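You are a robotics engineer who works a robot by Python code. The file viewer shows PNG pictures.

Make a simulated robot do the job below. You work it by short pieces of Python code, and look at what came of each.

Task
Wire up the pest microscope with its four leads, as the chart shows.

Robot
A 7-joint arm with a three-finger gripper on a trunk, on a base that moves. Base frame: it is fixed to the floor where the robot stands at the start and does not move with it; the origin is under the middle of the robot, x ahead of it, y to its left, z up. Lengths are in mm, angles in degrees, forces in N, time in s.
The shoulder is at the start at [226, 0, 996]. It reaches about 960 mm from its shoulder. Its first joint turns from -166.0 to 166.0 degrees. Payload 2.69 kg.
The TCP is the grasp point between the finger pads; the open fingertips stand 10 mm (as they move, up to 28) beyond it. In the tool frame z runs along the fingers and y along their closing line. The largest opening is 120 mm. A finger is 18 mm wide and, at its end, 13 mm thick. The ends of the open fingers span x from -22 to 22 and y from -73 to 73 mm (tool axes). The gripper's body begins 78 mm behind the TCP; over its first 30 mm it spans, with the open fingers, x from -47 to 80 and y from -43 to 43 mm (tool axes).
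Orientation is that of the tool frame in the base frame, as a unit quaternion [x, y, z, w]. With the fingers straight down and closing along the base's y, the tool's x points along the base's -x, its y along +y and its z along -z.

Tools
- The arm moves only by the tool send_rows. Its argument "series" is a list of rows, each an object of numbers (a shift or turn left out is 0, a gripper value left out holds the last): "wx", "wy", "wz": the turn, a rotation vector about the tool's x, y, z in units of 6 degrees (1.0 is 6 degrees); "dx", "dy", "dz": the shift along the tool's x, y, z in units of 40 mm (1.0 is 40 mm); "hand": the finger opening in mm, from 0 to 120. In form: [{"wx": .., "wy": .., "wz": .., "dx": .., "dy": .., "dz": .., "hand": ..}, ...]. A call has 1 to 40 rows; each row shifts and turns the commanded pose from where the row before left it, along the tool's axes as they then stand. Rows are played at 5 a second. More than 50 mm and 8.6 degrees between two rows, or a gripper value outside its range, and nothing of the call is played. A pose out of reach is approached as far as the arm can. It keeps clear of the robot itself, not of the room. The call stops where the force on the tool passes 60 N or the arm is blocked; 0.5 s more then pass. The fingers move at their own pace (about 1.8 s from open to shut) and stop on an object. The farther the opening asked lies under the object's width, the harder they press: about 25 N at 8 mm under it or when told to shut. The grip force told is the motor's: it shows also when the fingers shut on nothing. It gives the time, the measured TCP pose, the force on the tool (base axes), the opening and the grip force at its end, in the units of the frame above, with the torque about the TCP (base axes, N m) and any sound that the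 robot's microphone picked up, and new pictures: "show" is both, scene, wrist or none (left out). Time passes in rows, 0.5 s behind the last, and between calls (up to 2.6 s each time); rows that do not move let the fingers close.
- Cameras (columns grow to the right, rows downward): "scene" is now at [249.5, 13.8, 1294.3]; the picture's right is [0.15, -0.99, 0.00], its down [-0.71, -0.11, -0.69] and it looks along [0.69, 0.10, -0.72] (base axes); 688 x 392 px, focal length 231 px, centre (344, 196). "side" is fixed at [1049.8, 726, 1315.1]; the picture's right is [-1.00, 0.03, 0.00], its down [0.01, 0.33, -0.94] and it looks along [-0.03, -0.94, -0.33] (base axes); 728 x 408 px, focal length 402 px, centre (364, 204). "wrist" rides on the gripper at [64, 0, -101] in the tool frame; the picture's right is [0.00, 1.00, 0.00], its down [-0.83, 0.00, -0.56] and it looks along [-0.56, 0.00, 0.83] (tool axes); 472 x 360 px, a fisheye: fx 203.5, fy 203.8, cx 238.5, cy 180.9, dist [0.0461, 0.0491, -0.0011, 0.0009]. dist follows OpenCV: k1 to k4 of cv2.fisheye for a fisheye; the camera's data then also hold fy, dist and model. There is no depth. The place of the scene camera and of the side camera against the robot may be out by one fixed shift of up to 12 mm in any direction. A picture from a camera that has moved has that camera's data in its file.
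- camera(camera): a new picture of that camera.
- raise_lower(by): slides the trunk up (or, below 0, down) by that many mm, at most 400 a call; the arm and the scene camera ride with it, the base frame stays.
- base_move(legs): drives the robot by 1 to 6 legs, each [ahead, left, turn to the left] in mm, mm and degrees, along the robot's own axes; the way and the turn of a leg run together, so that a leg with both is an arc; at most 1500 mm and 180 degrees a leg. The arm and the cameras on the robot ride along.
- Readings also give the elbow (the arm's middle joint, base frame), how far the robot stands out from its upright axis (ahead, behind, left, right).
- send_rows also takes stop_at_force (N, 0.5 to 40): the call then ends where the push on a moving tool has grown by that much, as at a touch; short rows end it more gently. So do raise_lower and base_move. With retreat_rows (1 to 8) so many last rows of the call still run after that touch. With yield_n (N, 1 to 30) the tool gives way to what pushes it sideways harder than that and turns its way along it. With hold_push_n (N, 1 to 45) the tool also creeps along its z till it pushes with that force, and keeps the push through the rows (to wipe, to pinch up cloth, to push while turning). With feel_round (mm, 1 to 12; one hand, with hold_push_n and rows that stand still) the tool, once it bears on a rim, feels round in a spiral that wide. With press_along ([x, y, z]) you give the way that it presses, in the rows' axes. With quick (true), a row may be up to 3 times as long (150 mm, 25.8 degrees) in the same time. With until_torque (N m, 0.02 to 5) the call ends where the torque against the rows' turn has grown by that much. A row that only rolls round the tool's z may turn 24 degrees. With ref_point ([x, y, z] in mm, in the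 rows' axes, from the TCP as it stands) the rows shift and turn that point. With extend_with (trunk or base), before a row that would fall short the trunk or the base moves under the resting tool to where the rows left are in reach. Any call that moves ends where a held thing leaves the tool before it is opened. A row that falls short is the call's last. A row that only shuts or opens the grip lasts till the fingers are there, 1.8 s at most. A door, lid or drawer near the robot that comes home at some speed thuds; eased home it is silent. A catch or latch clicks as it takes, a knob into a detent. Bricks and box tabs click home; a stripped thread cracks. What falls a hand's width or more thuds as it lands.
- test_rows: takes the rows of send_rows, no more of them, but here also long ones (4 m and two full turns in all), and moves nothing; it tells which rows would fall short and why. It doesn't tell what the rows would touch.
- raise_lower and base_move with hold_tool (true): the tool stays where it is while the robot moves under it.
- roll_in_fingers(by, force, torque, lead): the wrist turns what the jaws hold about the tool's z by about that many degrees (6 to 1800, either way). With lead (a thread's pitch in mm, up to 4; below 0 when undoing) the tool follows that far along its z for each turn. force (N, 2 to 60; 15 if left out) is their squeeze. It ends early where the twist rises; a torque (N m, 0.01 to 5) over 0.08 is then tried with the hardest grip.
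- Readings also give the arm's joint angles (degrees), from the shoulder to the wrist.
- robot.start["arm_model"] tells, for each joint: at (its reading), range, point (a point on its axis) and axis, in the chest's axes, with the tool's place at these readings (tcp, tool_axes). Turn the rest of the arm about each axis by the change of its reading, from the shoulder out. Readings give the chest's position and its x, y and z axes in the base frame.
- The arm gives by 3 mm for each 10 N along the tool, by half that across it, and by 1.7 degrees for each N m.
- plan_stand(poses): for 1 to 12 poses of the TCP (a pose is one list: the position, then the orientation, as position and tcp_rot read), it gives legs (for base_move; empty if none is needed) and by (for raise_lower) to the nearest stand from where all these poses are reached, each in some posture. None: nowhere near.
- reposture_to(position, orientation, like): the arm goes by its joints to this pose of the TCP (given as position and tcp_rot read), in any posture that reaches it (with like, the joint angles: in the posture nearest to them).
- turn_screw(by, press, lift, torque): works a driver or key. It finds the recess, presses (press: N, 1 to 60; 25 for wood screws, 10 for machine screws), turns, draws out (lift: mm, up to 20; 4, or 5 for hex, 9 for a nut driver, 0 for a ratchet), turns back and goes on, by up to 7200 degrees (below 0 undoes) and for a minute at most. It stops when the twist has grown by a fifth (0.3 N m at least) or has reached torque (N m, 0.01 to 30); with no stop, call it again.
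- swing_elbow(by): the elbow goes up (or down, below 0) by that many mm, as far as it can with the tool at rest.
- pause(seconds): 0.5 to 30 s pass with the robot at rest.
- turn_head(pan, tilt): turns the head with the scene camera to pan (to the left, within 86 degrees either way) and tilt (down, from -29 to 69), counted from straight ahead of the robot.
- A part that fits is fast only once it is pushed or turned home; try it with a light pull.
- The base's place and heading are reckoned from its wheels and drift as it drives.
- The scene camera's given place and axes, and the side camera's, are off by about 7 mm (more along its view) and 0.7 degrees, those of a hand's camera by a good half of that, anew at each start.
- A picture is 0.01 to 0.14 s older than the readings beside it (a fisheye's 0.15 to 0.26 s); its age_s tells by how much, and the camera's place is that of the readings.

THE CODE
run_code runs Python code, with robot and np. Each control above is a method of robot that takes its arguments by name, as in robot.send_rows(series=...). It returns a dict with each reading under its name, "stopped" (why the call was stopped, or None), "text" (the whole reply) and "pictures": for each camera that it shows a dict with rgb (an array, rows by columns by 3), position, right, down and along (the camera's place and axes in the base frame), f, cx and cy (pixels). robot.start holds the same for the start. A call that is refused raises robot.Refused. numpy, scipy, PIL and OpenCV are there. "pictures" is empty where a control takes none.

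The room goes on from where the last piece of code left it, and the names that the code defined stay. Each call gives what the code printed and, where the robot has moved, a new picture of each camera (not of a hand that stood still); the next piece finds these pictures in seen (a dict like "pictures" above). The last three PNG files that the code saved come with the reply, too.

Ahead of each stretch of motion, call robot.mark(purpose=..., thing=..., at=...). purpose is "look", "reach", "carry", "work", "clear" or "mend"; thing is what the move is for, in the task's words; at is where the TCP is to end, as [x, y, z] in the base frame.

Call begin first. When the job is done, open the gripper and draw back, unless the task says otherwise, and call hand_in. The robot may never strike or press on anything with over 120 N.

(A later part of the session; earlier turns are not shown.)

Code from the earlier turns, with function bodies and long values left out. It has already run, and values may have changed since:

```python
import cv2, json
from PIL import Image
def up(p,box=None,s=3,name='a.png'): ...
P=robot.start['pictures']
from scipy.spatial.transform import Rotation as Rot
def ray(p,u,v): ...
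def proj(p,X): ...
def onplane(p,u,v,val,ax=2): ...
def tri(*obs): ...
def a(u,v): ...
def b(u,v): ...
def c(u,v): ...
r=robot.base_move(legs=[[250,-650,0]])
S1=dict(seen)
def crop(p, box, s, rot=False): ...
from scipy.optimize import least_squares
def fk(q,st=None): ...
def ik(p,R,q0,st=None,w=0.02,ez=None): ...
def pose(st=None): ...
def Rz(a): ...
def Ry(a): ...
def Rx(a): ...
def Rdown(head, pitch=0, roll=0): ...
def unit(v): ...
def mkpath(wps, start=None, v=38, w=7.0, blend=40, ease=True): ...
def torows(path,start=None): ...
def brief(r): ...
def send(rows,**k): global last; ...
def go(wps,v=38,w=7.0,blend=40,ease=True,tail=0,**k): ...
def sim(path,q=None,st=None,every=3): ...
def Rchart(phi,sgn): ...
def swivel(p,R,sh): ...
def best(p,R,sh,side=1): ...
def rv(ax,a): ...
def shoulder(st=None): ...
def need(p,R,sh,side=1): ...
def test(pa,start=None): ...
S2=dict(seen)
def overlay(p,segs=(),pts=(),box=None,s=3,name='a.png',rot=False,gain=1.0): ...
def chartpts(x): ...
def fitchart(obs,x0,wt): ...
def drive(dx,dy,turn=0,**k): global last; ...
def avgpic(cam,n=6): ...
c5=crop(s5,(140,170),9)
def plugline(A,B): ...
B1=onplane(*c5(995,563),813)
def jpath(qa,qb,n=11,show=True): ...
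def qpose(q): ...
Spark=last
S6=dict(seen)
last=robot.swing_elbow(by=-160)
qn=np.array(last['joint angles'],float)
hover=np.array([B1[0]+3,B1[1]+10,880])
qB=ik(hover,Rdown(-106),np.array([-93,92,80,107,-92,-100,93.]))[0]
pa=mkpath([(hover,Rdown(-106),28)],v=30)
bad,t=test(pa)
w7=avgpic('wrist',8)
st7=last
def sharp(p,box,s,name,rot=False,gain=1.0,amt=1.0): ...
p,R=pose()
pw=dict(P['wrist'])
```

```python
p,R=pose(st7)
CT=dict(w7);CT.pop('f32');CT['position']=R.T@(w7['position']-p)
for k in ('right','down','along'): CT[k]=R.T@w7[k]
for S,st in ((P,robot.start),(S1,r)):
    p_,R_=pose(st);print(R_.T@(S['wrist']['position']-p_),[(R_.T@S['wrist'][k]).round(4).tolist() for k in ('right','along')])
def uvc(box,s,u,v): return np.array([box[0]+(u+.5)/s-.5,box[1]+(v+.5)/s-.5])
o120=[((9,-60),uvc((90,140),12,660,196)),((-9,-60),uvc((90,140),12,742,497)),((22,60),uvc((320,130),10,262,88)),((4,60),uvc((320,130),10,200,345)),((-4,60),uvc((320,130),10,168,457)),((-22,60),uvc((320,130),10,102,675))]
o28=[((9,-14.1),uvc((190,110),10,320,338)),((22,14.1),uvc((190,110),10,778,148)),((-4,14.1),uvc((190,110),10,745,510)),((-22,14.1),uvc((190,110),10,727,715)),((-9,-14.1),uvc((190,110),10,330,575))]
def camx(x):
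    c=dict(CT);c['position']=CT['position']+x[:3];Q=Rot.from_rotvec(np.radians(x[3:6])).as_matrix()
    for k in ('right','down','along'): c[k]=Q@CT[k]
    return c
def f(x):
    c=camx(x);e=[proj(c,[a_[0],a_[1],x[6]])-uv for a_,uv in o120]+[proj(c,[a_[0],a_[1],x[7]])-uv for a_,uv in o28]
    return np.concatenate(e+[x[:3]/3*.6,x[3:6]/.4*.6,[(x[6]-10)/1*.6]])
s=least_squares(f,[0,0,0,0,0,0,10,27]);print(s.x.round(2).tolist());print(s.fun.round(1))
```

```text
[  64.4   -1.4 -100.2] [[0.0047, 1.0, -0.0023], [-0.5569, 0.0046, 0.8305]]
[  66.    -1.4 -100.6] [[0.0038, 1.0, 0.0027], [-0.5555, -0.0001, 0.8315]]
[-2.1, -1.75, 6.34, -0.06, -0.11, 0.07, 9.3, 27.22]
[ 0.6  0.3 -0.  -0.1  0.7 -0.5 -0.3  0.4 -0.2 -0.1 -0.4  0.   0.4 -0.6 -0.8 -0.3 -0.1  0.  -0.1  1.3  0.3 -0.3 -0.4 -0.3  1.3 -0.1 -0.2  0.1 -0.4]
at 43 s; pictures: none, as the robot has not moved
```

```python
MT=camx(s.x)   # true mount in tool frame
def Mof(c): return np.column_stack([c['right'],c['down'],c['along']])
REP=[]
def addrep(st,pic):
    p_,R_=pose(st);REP.append((R_.T@(pic['position']-p_),R_.T@Mof(pic)))
addrep(robot.start,P['wrist']);addrep(r,S1['wrist']);addrep(st7,w7);addrep(Spark,seen['wrist']) if False else None
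def toolpose_from_cam(pic):
    t=np.mean([x[0] for x in REP],0);Q=Rot.from_matrix([x[1] for x in REP]).mean().as_matrix()
    R_=Mof(pic)@Q.T;return pic['position']-R_@t,R_
def cor(pic,st=None):
    p_,R_=toolpose_from_cam(pic)
    if st is not None:
        p2,R2=pose(st);p_=(p_+p2)/2;R_=Rot.from_matrix([R_,R2]).mean().as_matrix()
    c=dict(pic);c['position']=p_+R_@MT['position'];c['tp']=p_;c['tR']=R_
    for k in ('right','down','along'): c[k]=R_@MT[k]
    return c
W7=cor(w7,st7);W6=cor(S6['wrist'])
k7=crop(W7,(190,110),10);k7b=crop(W7,(30,0),12);k6=crop(W6,(30,0),3)
print('black2 top front',tri(k7b(425,400),k6(150,707)))
print('blue2 top rear/ front',tri(c5(1105,460),k6(535,897)))
print('blue1 top centre',tri(k7(477,435),c5(1000,550)))
for n,uv in dict(TRL=(403,303),TRR=(555,303),TFL=(403,573),TFR=(545,577)).items(): print(n,onplane(*k7(*uv),821),W7['tR'].T@(onplane(*k7(*uv),821)-W7['tp']))
for n,uv in dict(NL=(422,678),NR=(512,678)).items(): print(n,onplane(*k7(*uv),819),W7['tR'].T@(onplane(*k7(*uv),819)-W7['tp']))
print('rear bottom',W7['tR'].T@(onplane(*k7(412,258),805)-W7['tp']),W7['tR'].T@(onplane(*k7(545,258),805)-W7['tp']))
print('pad top',onplane(MT,*uvc((90,140),12,345,1120),-60,1),onplane(MT,*uvc((320,130),10,410,1195),60,1))
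sharp(S6['wrist'],(150,140,340,260),7,'a.png',gain=1.4)
sharp(w7,(360,10,472,280),5,'b.png',gain=1.2)
c_=robot.camera(camera='wrist');print([k for k in c_.keys()],c_.get('position'))
```

```text
black2 top front (array([ 779.4, -170.9,  815.6]), array([1.1, 1.1]))
blue2 top rear/ front (array([ 922.6, -334.8,  818.9]), array([0.6, 0.6]))
blue1 top centre (array([ 882.6, -316.9,  823.6]), array([1.8, 1.8]))
TRL [ 878.4 -303.4  821. ] [ -3.5 -10.4  62.5]
TRR [ 890.5 -306.9  821. ] [-3.5  2.2 62.7]
TFL [ 870.8 -328.2  821. ] [-29.5 -10.8  62.6]
TFR [ 882.9 -332.2  821. ] [-29.9   1.9  62.8]
NL [ 868.7 -340.6  819. ] [-42.   -9.3  64.7]
NR [ 876.8 -343.   819. ] [-42.   -0.9  64.8]
rear bottom [ -5.7 -10.2  78.6] [-5.7  1.8 78.7]
pad top [ -6.7 -60.  -38. ] [-18.9  60.  -38.4]
['stopped', 'text', 'taken', 'pictures'] None
at 43 s; pictures: a.png, b.png
```

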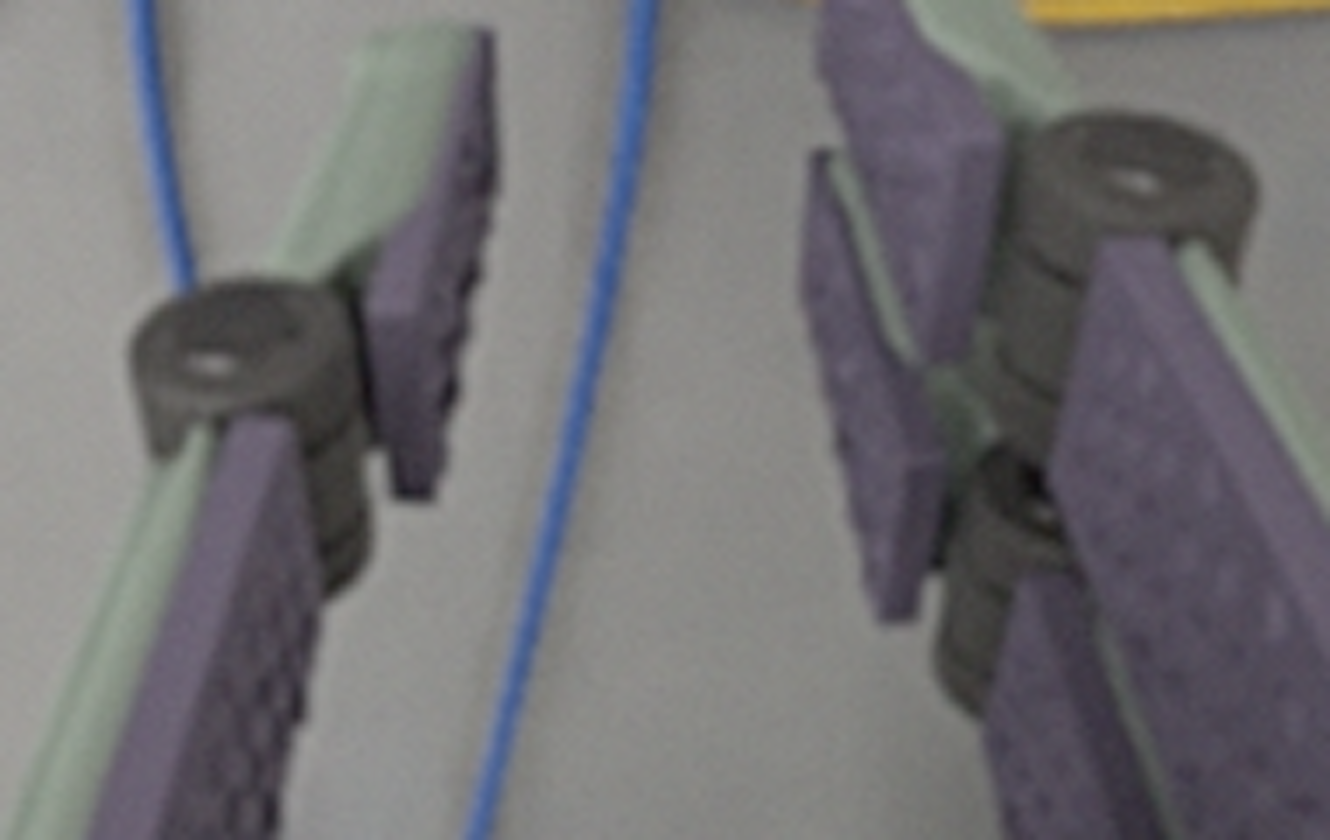

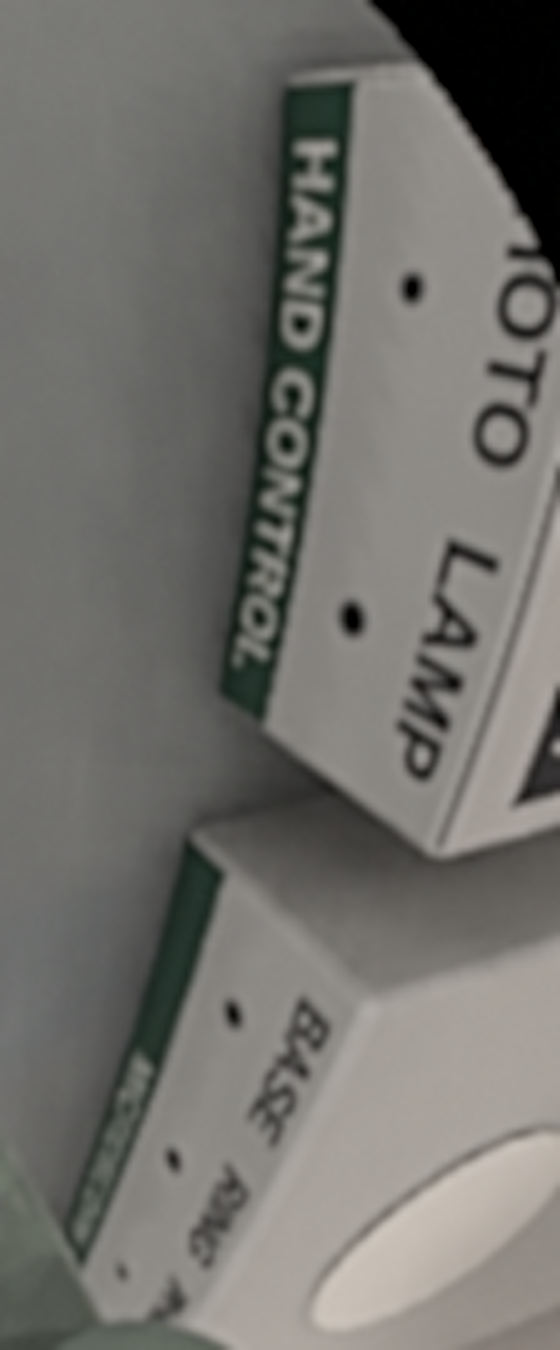

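```python
sharp(S6['wrist'],(175,272,225,305),24,'a.png',gain=1.3,amt=1.2)
sd=avgpic('side',8);sharp(sd,(388,234,424,260),32,'b.png',gain=1.5,amt=1.0)
s7=avgpic('scene',8);sharp(s7,(238,210,276,244),28,'c.png',gain=1.4,amt=1.0)
```

```text
at 43 s; pictures: a.png, b.png, c.png
```

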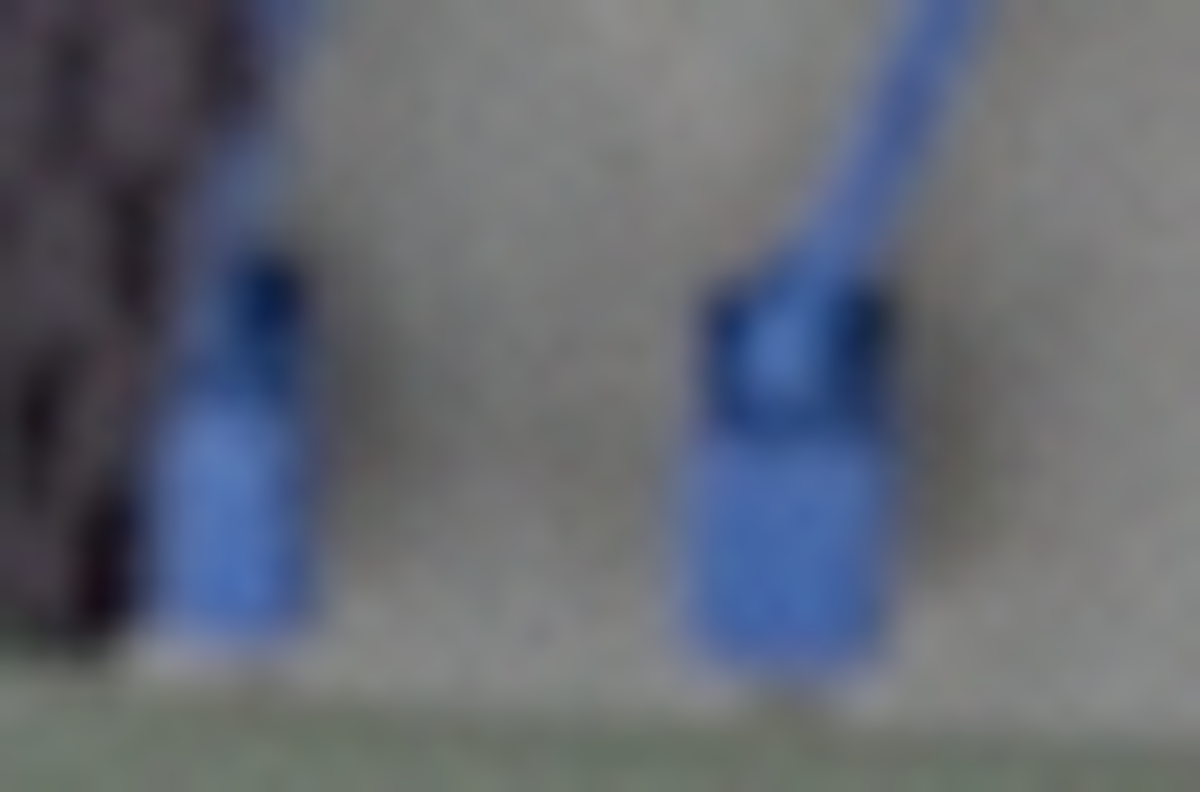

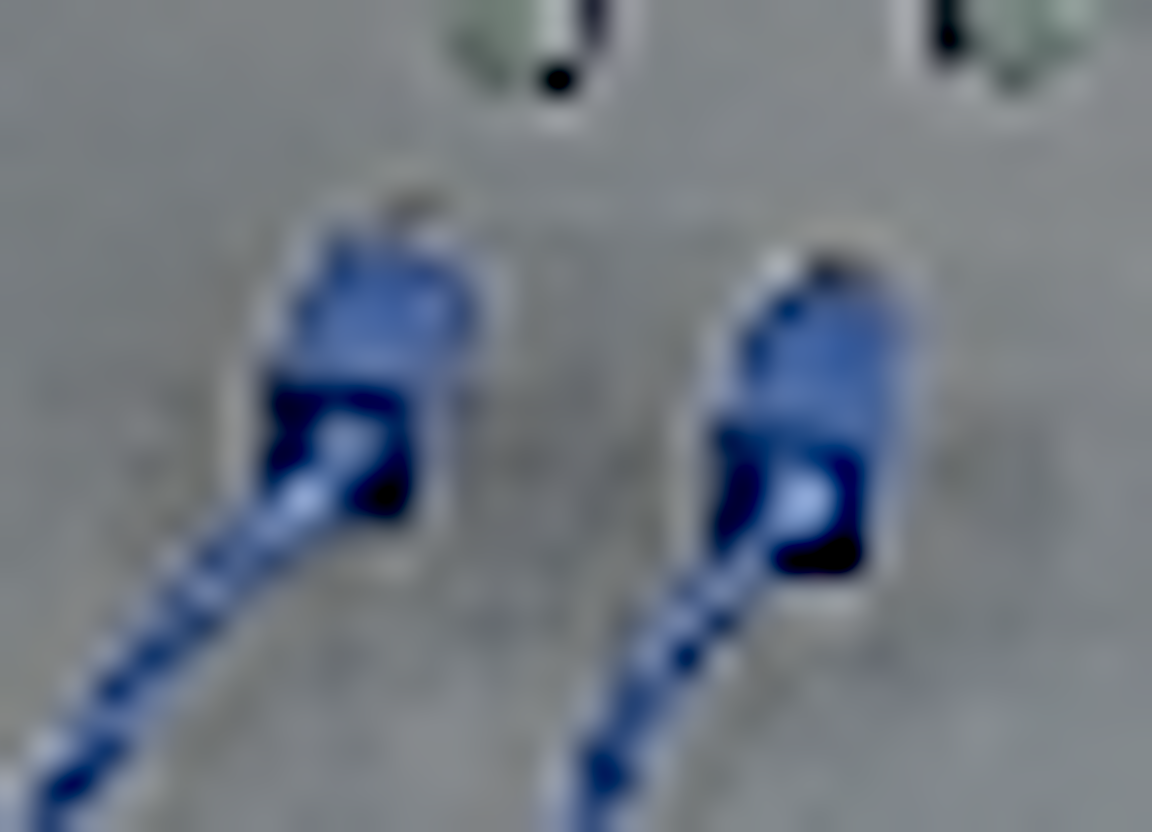

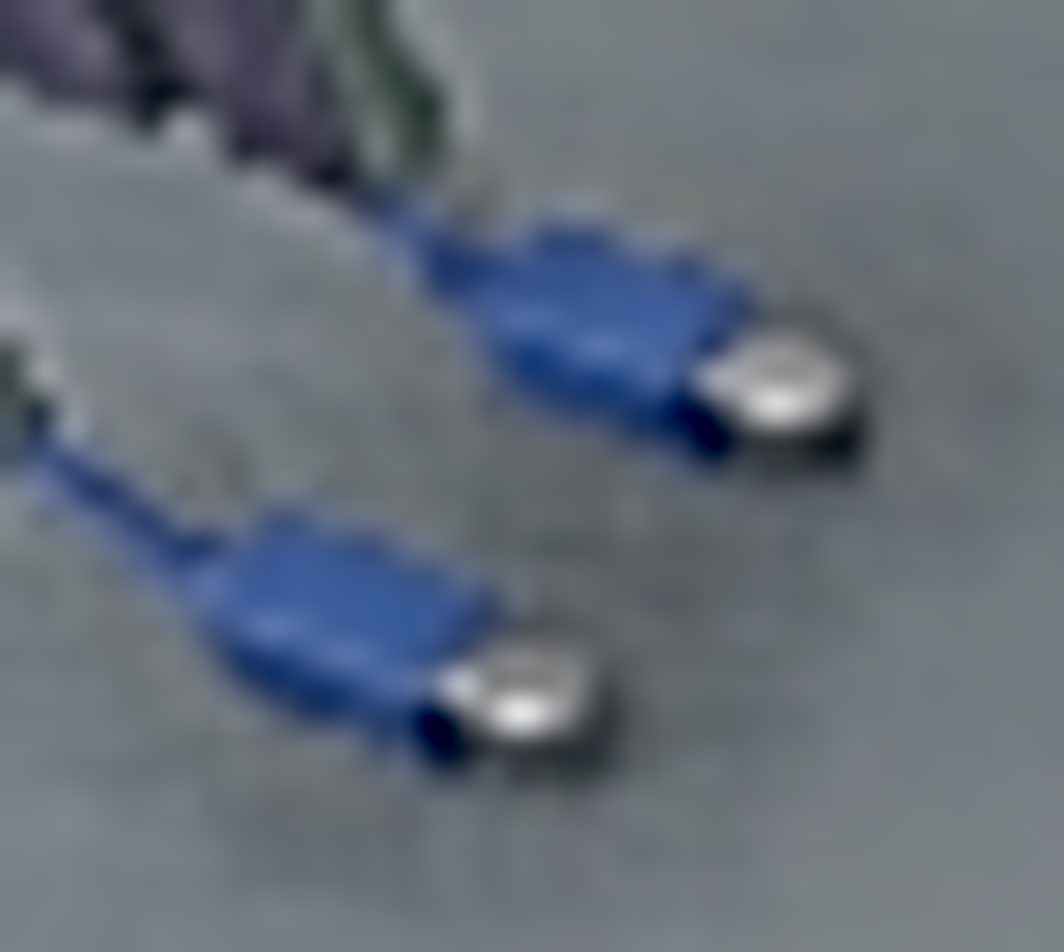

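```python
def bodyfrom(k,RL,RR,FL,FR,ztop):
    q=[onplane(*k(*uv),ztop) for uv in (RL,RR,FL,FR)]
    rear=(q[0]+q[1])/2;front=(q[2]+q[3])/2;d=front-rear
    print('len %.1f w %.1f %.1f'%(np.linalg.norm(d),np.linalg.norm(q[0]-q[1]),np.linalg.norm(q[2]-q[3])),'front',front,'head %.1f'%np.degrees(np.arctan2(d[1],d[0])))
    return front,np.degrees(np.arctan2(d[1],d[0]))
def hv(h): return np.array([np.cos(np.radians(h)),np.sin(np.radians(h)),0])
Fb,hb=bodyfrom(k7,(403,303),(555,303),(403,573),(545,577),819)
TIP=27.3
g=Fb-hv(hb)*20.5-hv(hb+90)*3;Rb=Rdown(hb)
robot.mark(purpose="reach",thing="blue lead's first plug",at=[round(g[0]),round(g[1]),833])
go([(np.array([g[0],g[1],858]),Rb),(np.array([g[0],g[1],805+TIP+6]),Rb)],v=16,blend=8,show='wrist')
W8=cor(last['pictures']['wrist'],last);addrep(last,last['pictures']['wrist']);print(g)
```

```text
len 26.5 w 12.8 12.9 front [ 876.5 -331.3  819. ] head -107.0
t 44.8 stop None p [ 881.  -312.8  837.5] head/pitch/roll [-106.7    0.2    0.1] F [-0.6, 0.6, 0.0] M [-0.04, 0.0, 0.02] w 28.3 0.1
  q [-98.7, 94.7, 87.1, 110.5, -95.6, -91.0, 91.7] elbow [524.3, -254.3, 1065.9] chest [424.6, -607.2, 1032.3]
  > joints allow a turn about the tool's z of: [80.0, -260.0]
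[ 879.6 -310.8  819. ]
at 45 s; pictures: scene, wrist, side
```

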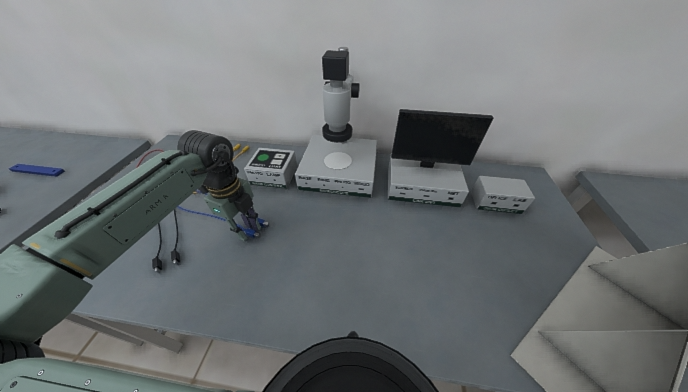

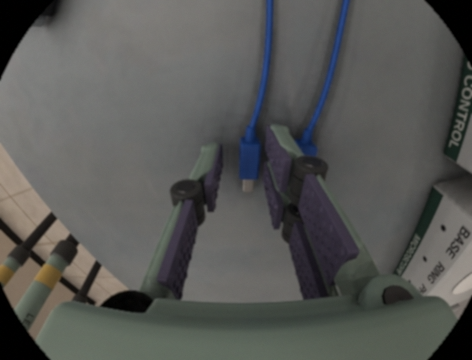

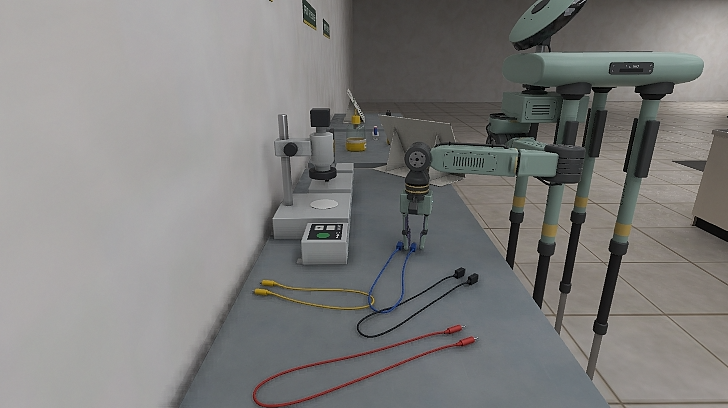

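```python
w8=cor(avgpic('wrist',6),last);sharp(w8,(195,110,325,235),10,'a.png',gain=1.3)
def tpose(pic=None):
    pic=pic or robot.camera(camera='wrist')['pictures']['wrist']
    c=cor(pic,last);return c['tp'],c['tR']
print(toolpose_from_cam(w8)[0],last['position'])
send([{'dz':1.3/40}]*9,stop_at_force=2.5,show='wrist');addrep(last,last['pictures']['wrist'])
print(toolpose_from_cam(last['pictures']['wrist'])[0])
```

```text
[ 878.  -315.5  832.2] [881.0, -312.8, 837.5]
t 47.2 stop stopped in row 9: the force on the tool changed by as much as was asked; the commanded pose now lies on the row's line, as far along as the tool got p [ 879.3 -313.9  827.9] head/pitch/roll [-106.7    0.1    0.1] F [0.0, -0.3, -0.4] M [0.02, -0.02, -0.02] w 28.3 0.1
  q [-98.8, 93.9, 88.0, 111.0, -94.4, -90.4, 91.4] elbow [524.9, -250.4, 1057.0] chest [424.5, -607.2, 1032.3]
  > joints allow a turn about the tool's z of: [80.0, -260.0]
  > stopped in row 9: the force on the tool changed by as much as was asked; the commanded pose now lies on the row's line, as far along as the tool got
[ 880.5 -315.6  828.1]
at 47 s; pictures: scene, wrist, side, a.png
```

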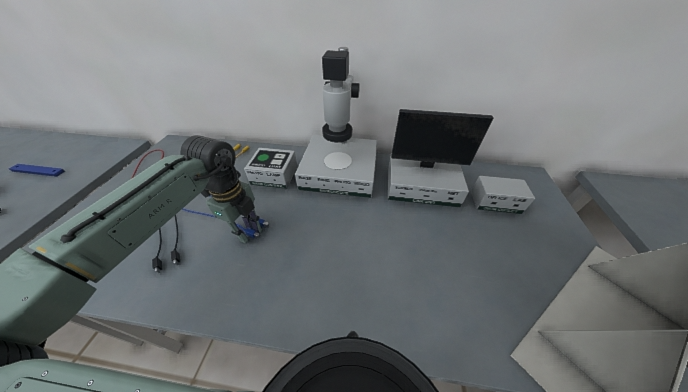

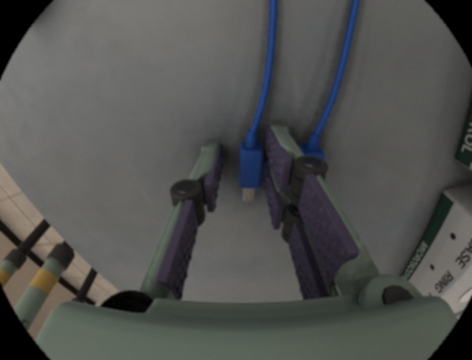

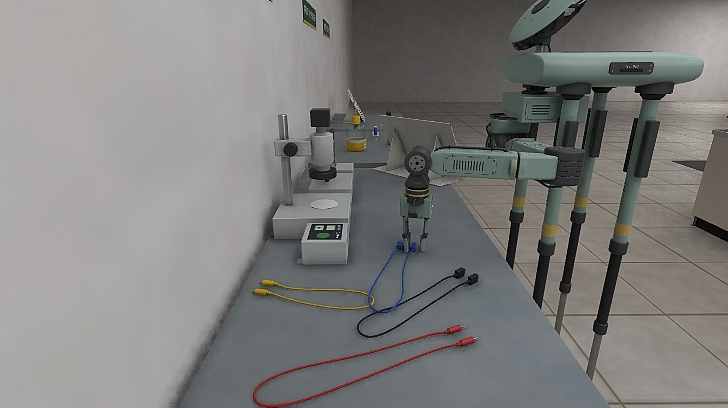

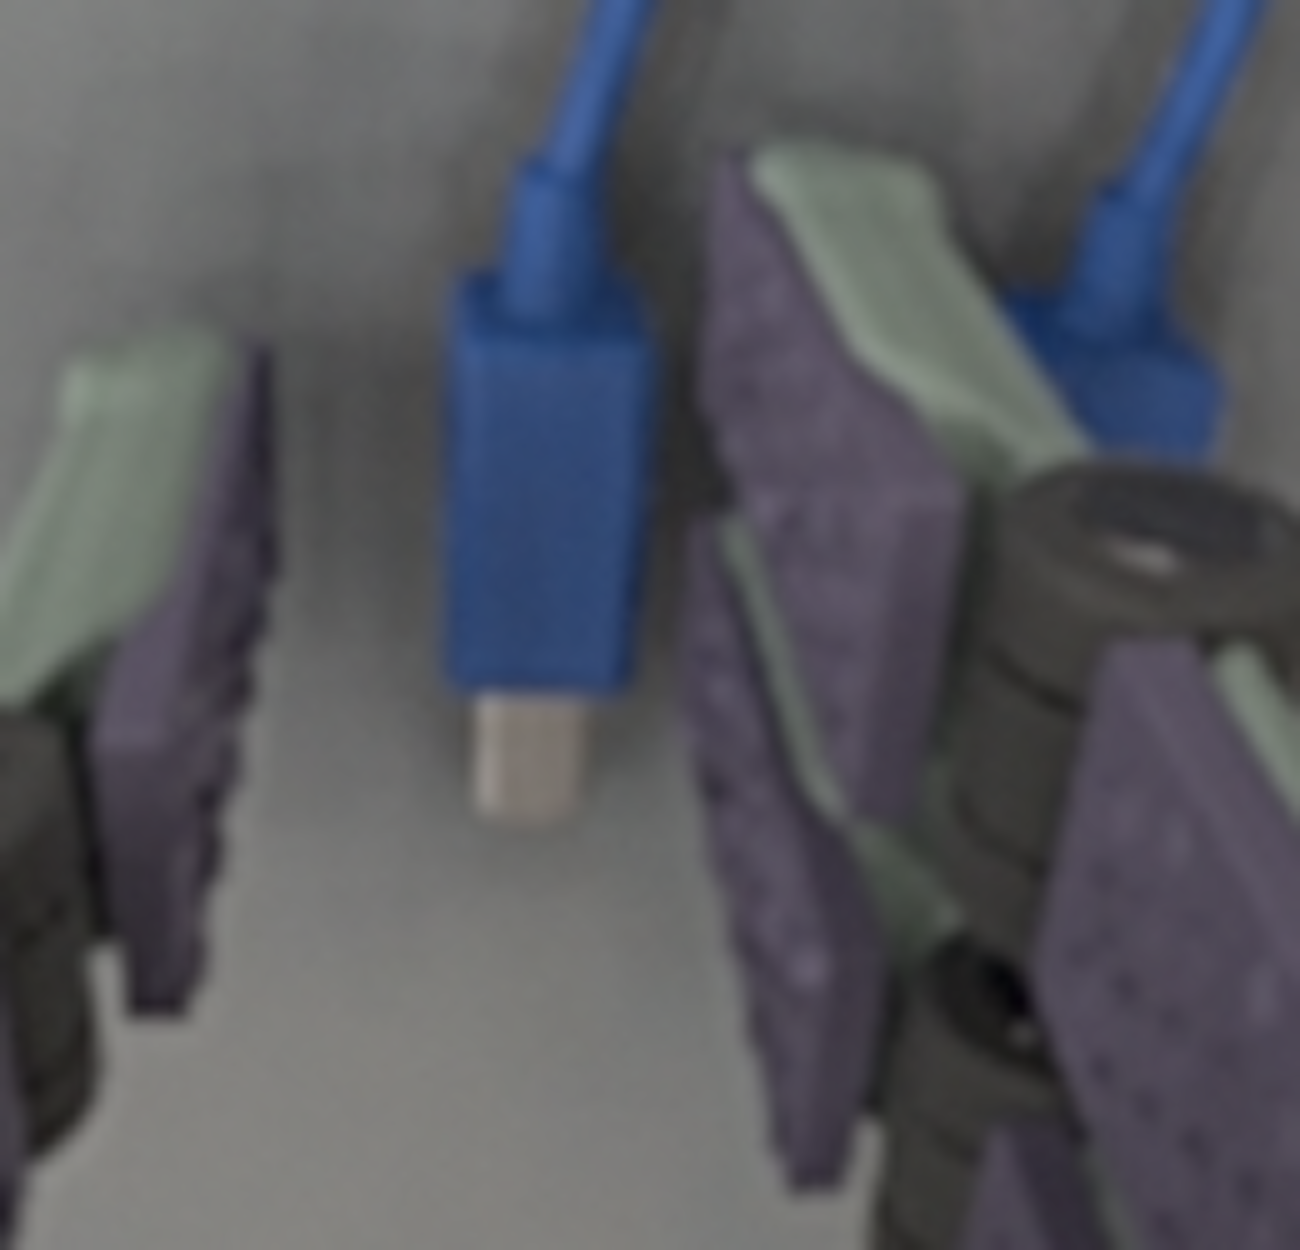

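```python
ZG=828.
def wpic(n=5):
    pc=avgpic('wrist',n);addrep(last,pc);c=cor(pc,last)
    t=dict(MT);t['rgb']=pc['rgb'];t['f32']=pc['f32']
    return c,t
w9,t9=wpic()
sharp(t9,(205,115,305,215),12,'a.png',gain=1.4)
```

```text
at 47 s; pictures: a.png
```

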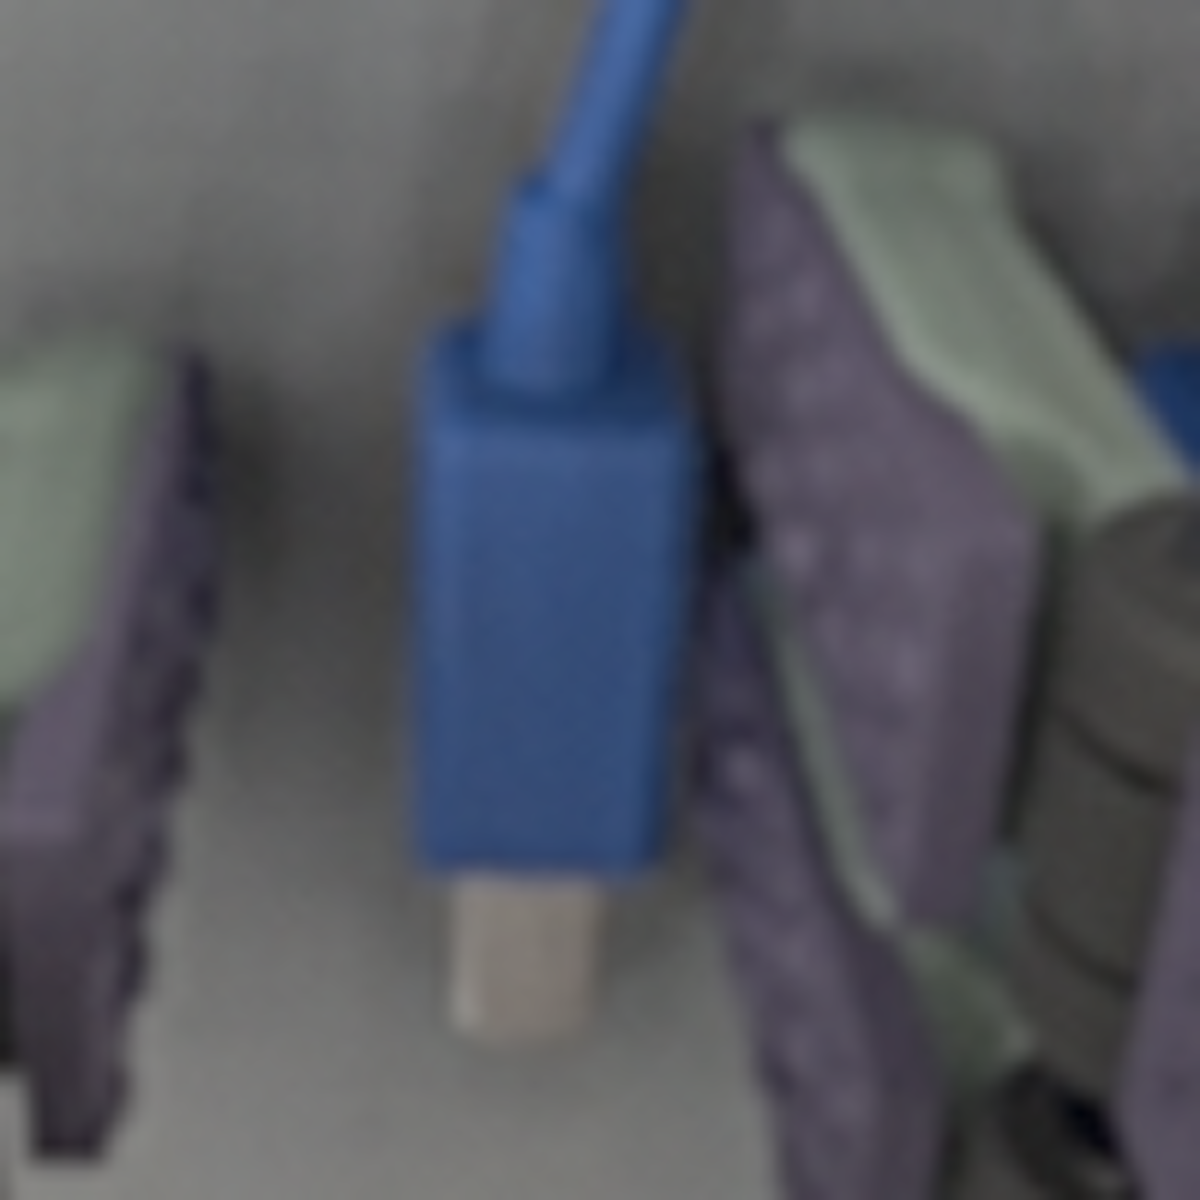

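```python
k9=crop(t9,(205,115),12)
print('rear bottom',onplane(*k9(432,325),TIP),onplane(*k9(668,328),TIP))
for h in (13,14,15,16):
    print(h,[onplane(*k9(*uv),TIP-h) for uv in ((415,422),(700,425),(415,878),(668,878))],'nose',[onplane(*k9(*uv),TIP-h/2-5.8) for uv in ((452,1040),(597,1045))])
k9w=crop(w9,(205,115),12)
print(tri(k9w(541,878),k7(474,575)),tri(k9w(557,423),k7(479,303)))
```

```text
rear bottom [ 9.8 -2.  27.3] [ 9.7 10.8 27.3]
13 [array([10.1, -3. , 14.3]), array([10.1, 11.1, 14.3]), array([-17.5,  -2.8,  14.3]), array([-17.5,  11.2,  14.3])] nose [array([-29.7,  -0.5,  15. ]), array([-30.,   8.,  15.])]
14 [array([10.5, -3. , 13.3]), array([10.5, 11. , 13.3]), array([-16.8,  -2.8,  13.3]), array([-16.8,  11.1,  13.3])] nose [array([-29.3,  -0.6,  14.5]), array([-29.6,   7.9,  14.5])]
15 [array([11. , -3. , 12.3]), array([11. , 10.8, 12.3]), array([-16.1,  -2.8,  12.3]), array([-16. ,  10.9,  12.3])] nose [array([-28.8,  -0.6,  14. ]), array([-29.2,   7.9,  14. ])]
16 [array([11.5, -3. , 11.3]), array([11.5, 10.7, 11.3]), array([-15.4,  -2.8,  11.3]), array([-15.3,  10.8,  11.3])] nose [array([-28.4,  -0.6,  13.5]), array([-28.8,   7.8,  13.5])]
(array([ 876.4, -337.1,  808. ]), array([1.6, 1.6])) (array([ 885.2, -306.8,  814.5]), array([1.7, 1.7]))
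at 47 s; pictures: none, as the robot has not moved
```

```python
def relrows(pts,hand=None):
    # pts: cumulative tool-frame offsets (x,y,z)
    rows=[];q=np.zeros(3)
    for x in pts:
        d=(np.array(x[:3],float)-q)/40;q=np.array(x[:3],float);row=dict(dx=float(d[0]),dy=float(d[1]),dz=float(d[2]))
        if len(x)>3: row['hand']=float(x[3])
        rows.append(row)
    return rows
robot.mark(purpose="work",thing="blue plug (tip it onto its broad side)",at=(pose()[0]+pose()[1]@np.array([0,-21,-16])).round().tolist())
arc=[(0,-.5,-6),(0,-2,-9),(0,-3.5,-9.8),(0,-6,-12.3),(0,-9.5,-14.6),(0,-13.6,-15.8),(0,-18,-16),(0,-21,-16)]
send(relrows(arc))
w10,t10=wpic();sharp(t10,(205,105,305,205),12,'a.png',gain=1.4)
```

```text
t 49.2 stop None p [ 856.9 -306.7  844. ] head/pitch/roll [-106.7    0.1    0.1] F [0.5, 0.1, -0.2] M [-0.01, -0.01, 0.01] w 28.3 0.5
  q [-102.3, 94.4, 85.8, 113.1, -95.8, -92.0, 92.6] elbow [501.8, -254.6, 1063.2] chest [424.5, -607.1, 1032.3]
  > joints allow a turn about the tool's z of: [80.0, -260.0]
at 49 s; pictures: scene, wrist, side, a.png
```

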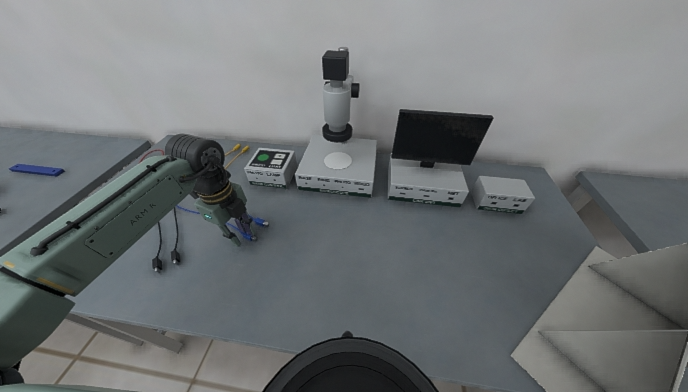

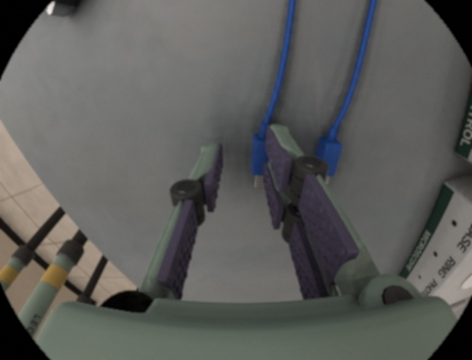

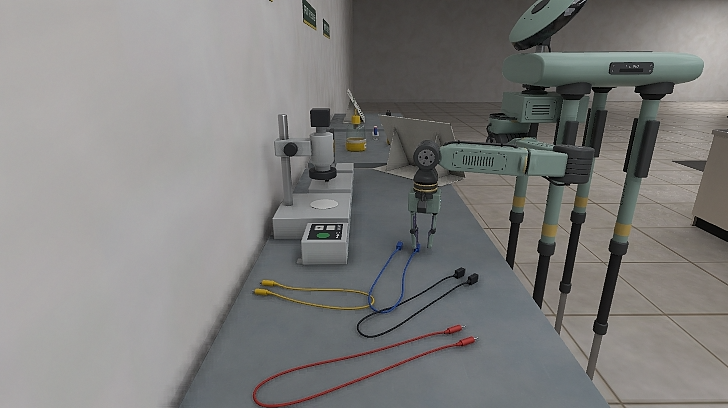

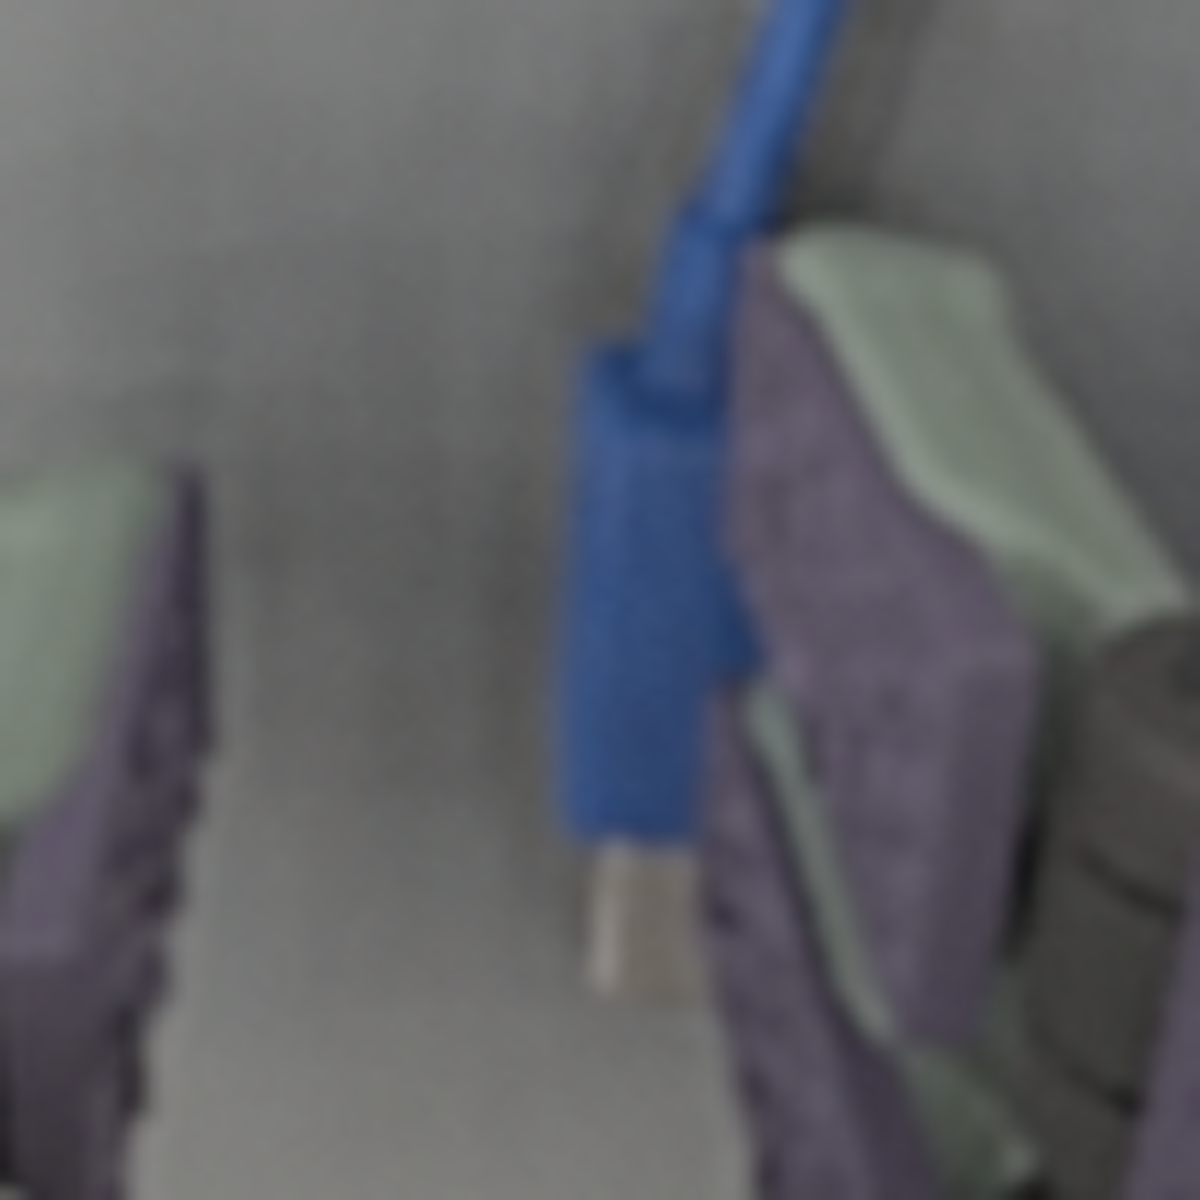

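```python
k10=crop(t10,(205,105),12)
print([onplane(*k10(*uv),TIP+16-13.5) for uv in ((572,430),(560,845))])
robot.mark(purpose="reach",thing="blue lead's first plug",at=(pose()[0]+pose()[1]@np.array([3,13,15])).round().tolist())
send(relrows([(1,5,-1),(2.5,11,-.5),(3,13,2)]))
w11,t11=wpic();sharp(t11,(195,105,295,205),12,'a.png',gain=1.4)
```

```text
[array([ 9.7,  5.7, 29.8]), array([-17.3,   6. ,  29.8])]
t 50.0 stop None p [ 874.3 -307.   843.2] head/pitch/roll [-106.7    0.3   -0. ] F [0.7, -0.5, 0.3] M [0.02, 0.02, 0.02] w 28.3 0.1
  q [-100.0, 94.2, 86.1, 110.9, -95.4, -92.1, 92.5] elbow [517.2, -251.4, 1062.0] chest [424.6, -607.1, 1032.3]
  > joints allow a turn about the tool's z of: [80.0, -260.0]
at 50 s; pictures: scene, wrist, side, a.png
```

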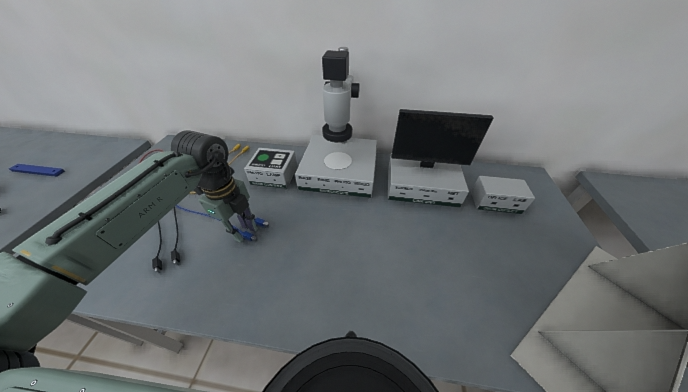

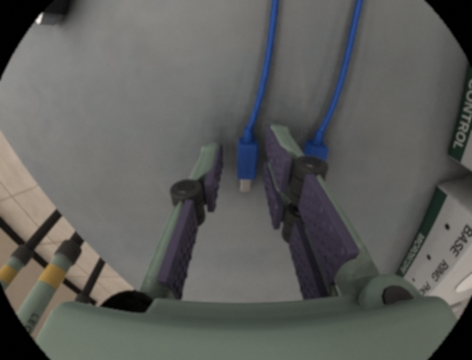

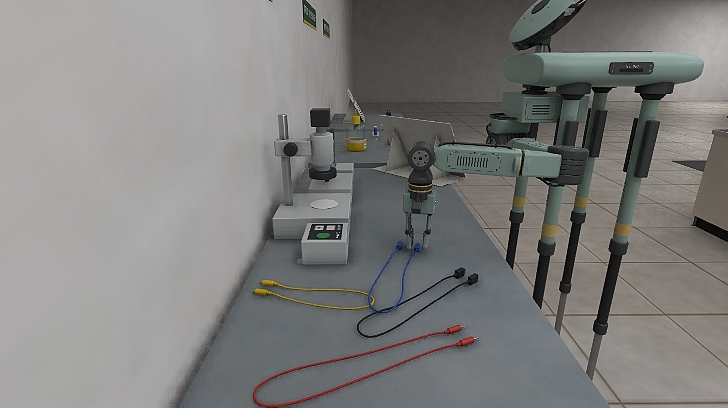

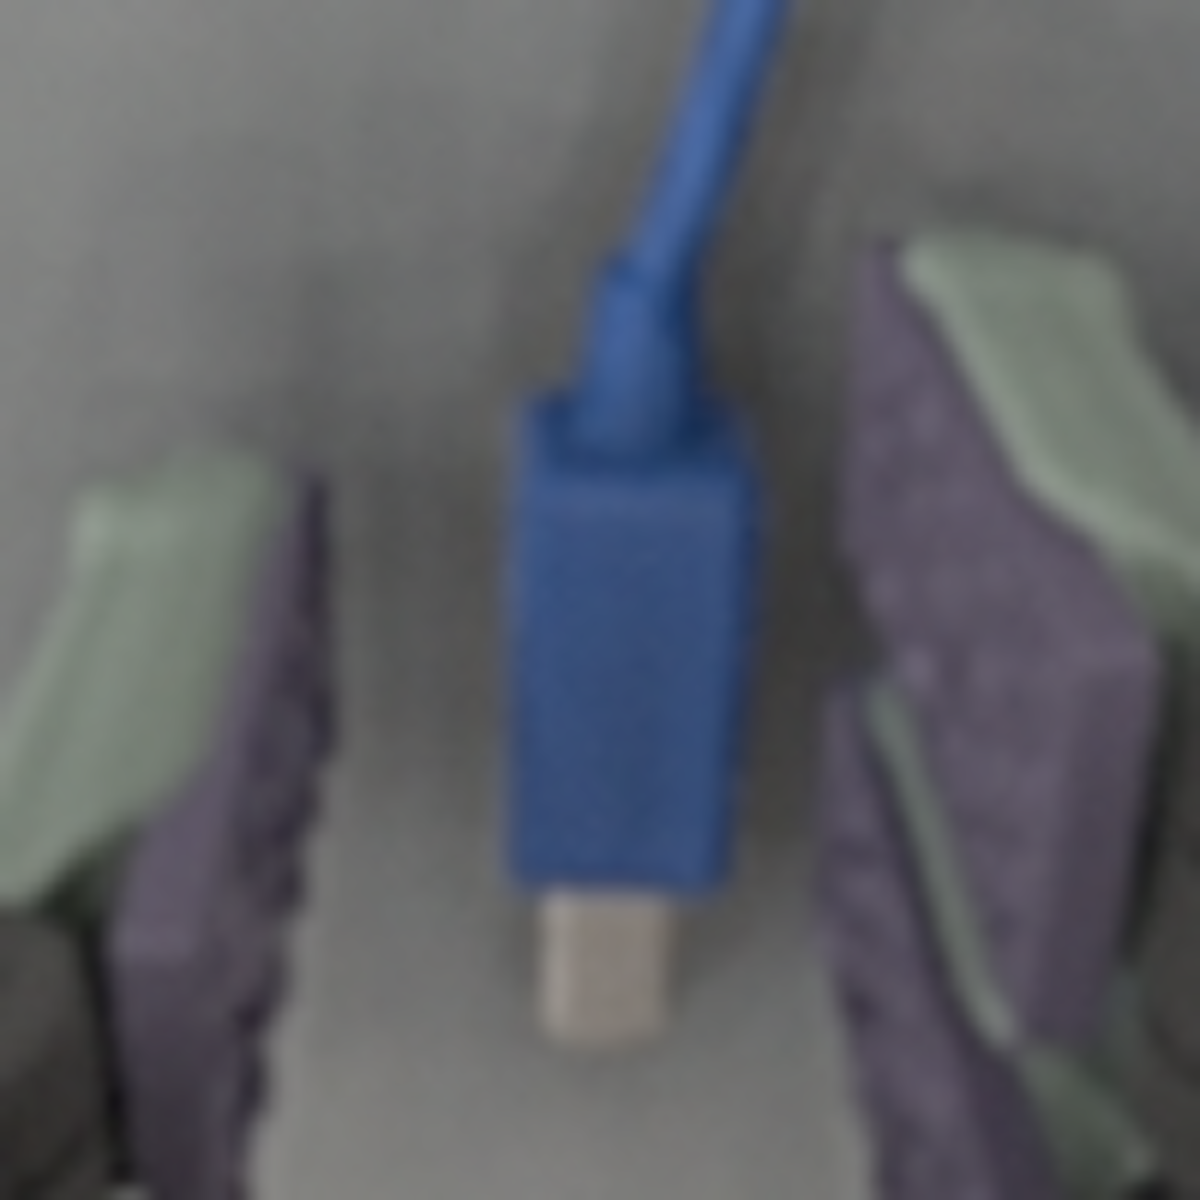

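```python
def tile(ps,box,s,name,gain=1.4):
    ims=[]
    for p_ in ps:
        sharp(p_,box,s,'_t.png',gain=gain);ims.append(np.array(Image.open('_t.png')))
    import os;os.remove('_t.png')
    Image.fromarray(np.vstack(ims)).save(name)
tile([t9,t10,t11],(225,115,355,200),6,'a.png')
s8=avgpic('scene',6);sharp(s8,(232,210,276,248),24,'c.png',gain=1.4,amt=1.0)
for w_ in (w9,w10,w11): print(w_['tp'],toolpose_from_cam(dict(w_))[0]*0)
print([ (x[0]).round(1).tolist() for x in REP])
```

```text
[ 879.8 -314.6  828. ] [ 0. -0.  0.]
[ 857.6 -306.6  844.2] [ 0. -0.  0.]
[ 873.7 -306.7  842.7] [ 0. -0.  0.]
[[64.4, -1.4, -100.2], [66.0, -1.4, -100.6], [63.4, -2.1, -101.5], [64.4, -2.1, -103.0], [63.1, 0.4, -101.5], [63.1, 0.4, -101.5], [64.6, 0.2, -101.9], [64.3, -2.4, -100.3]]
at 50 s; pictures: a.png, c.png
```

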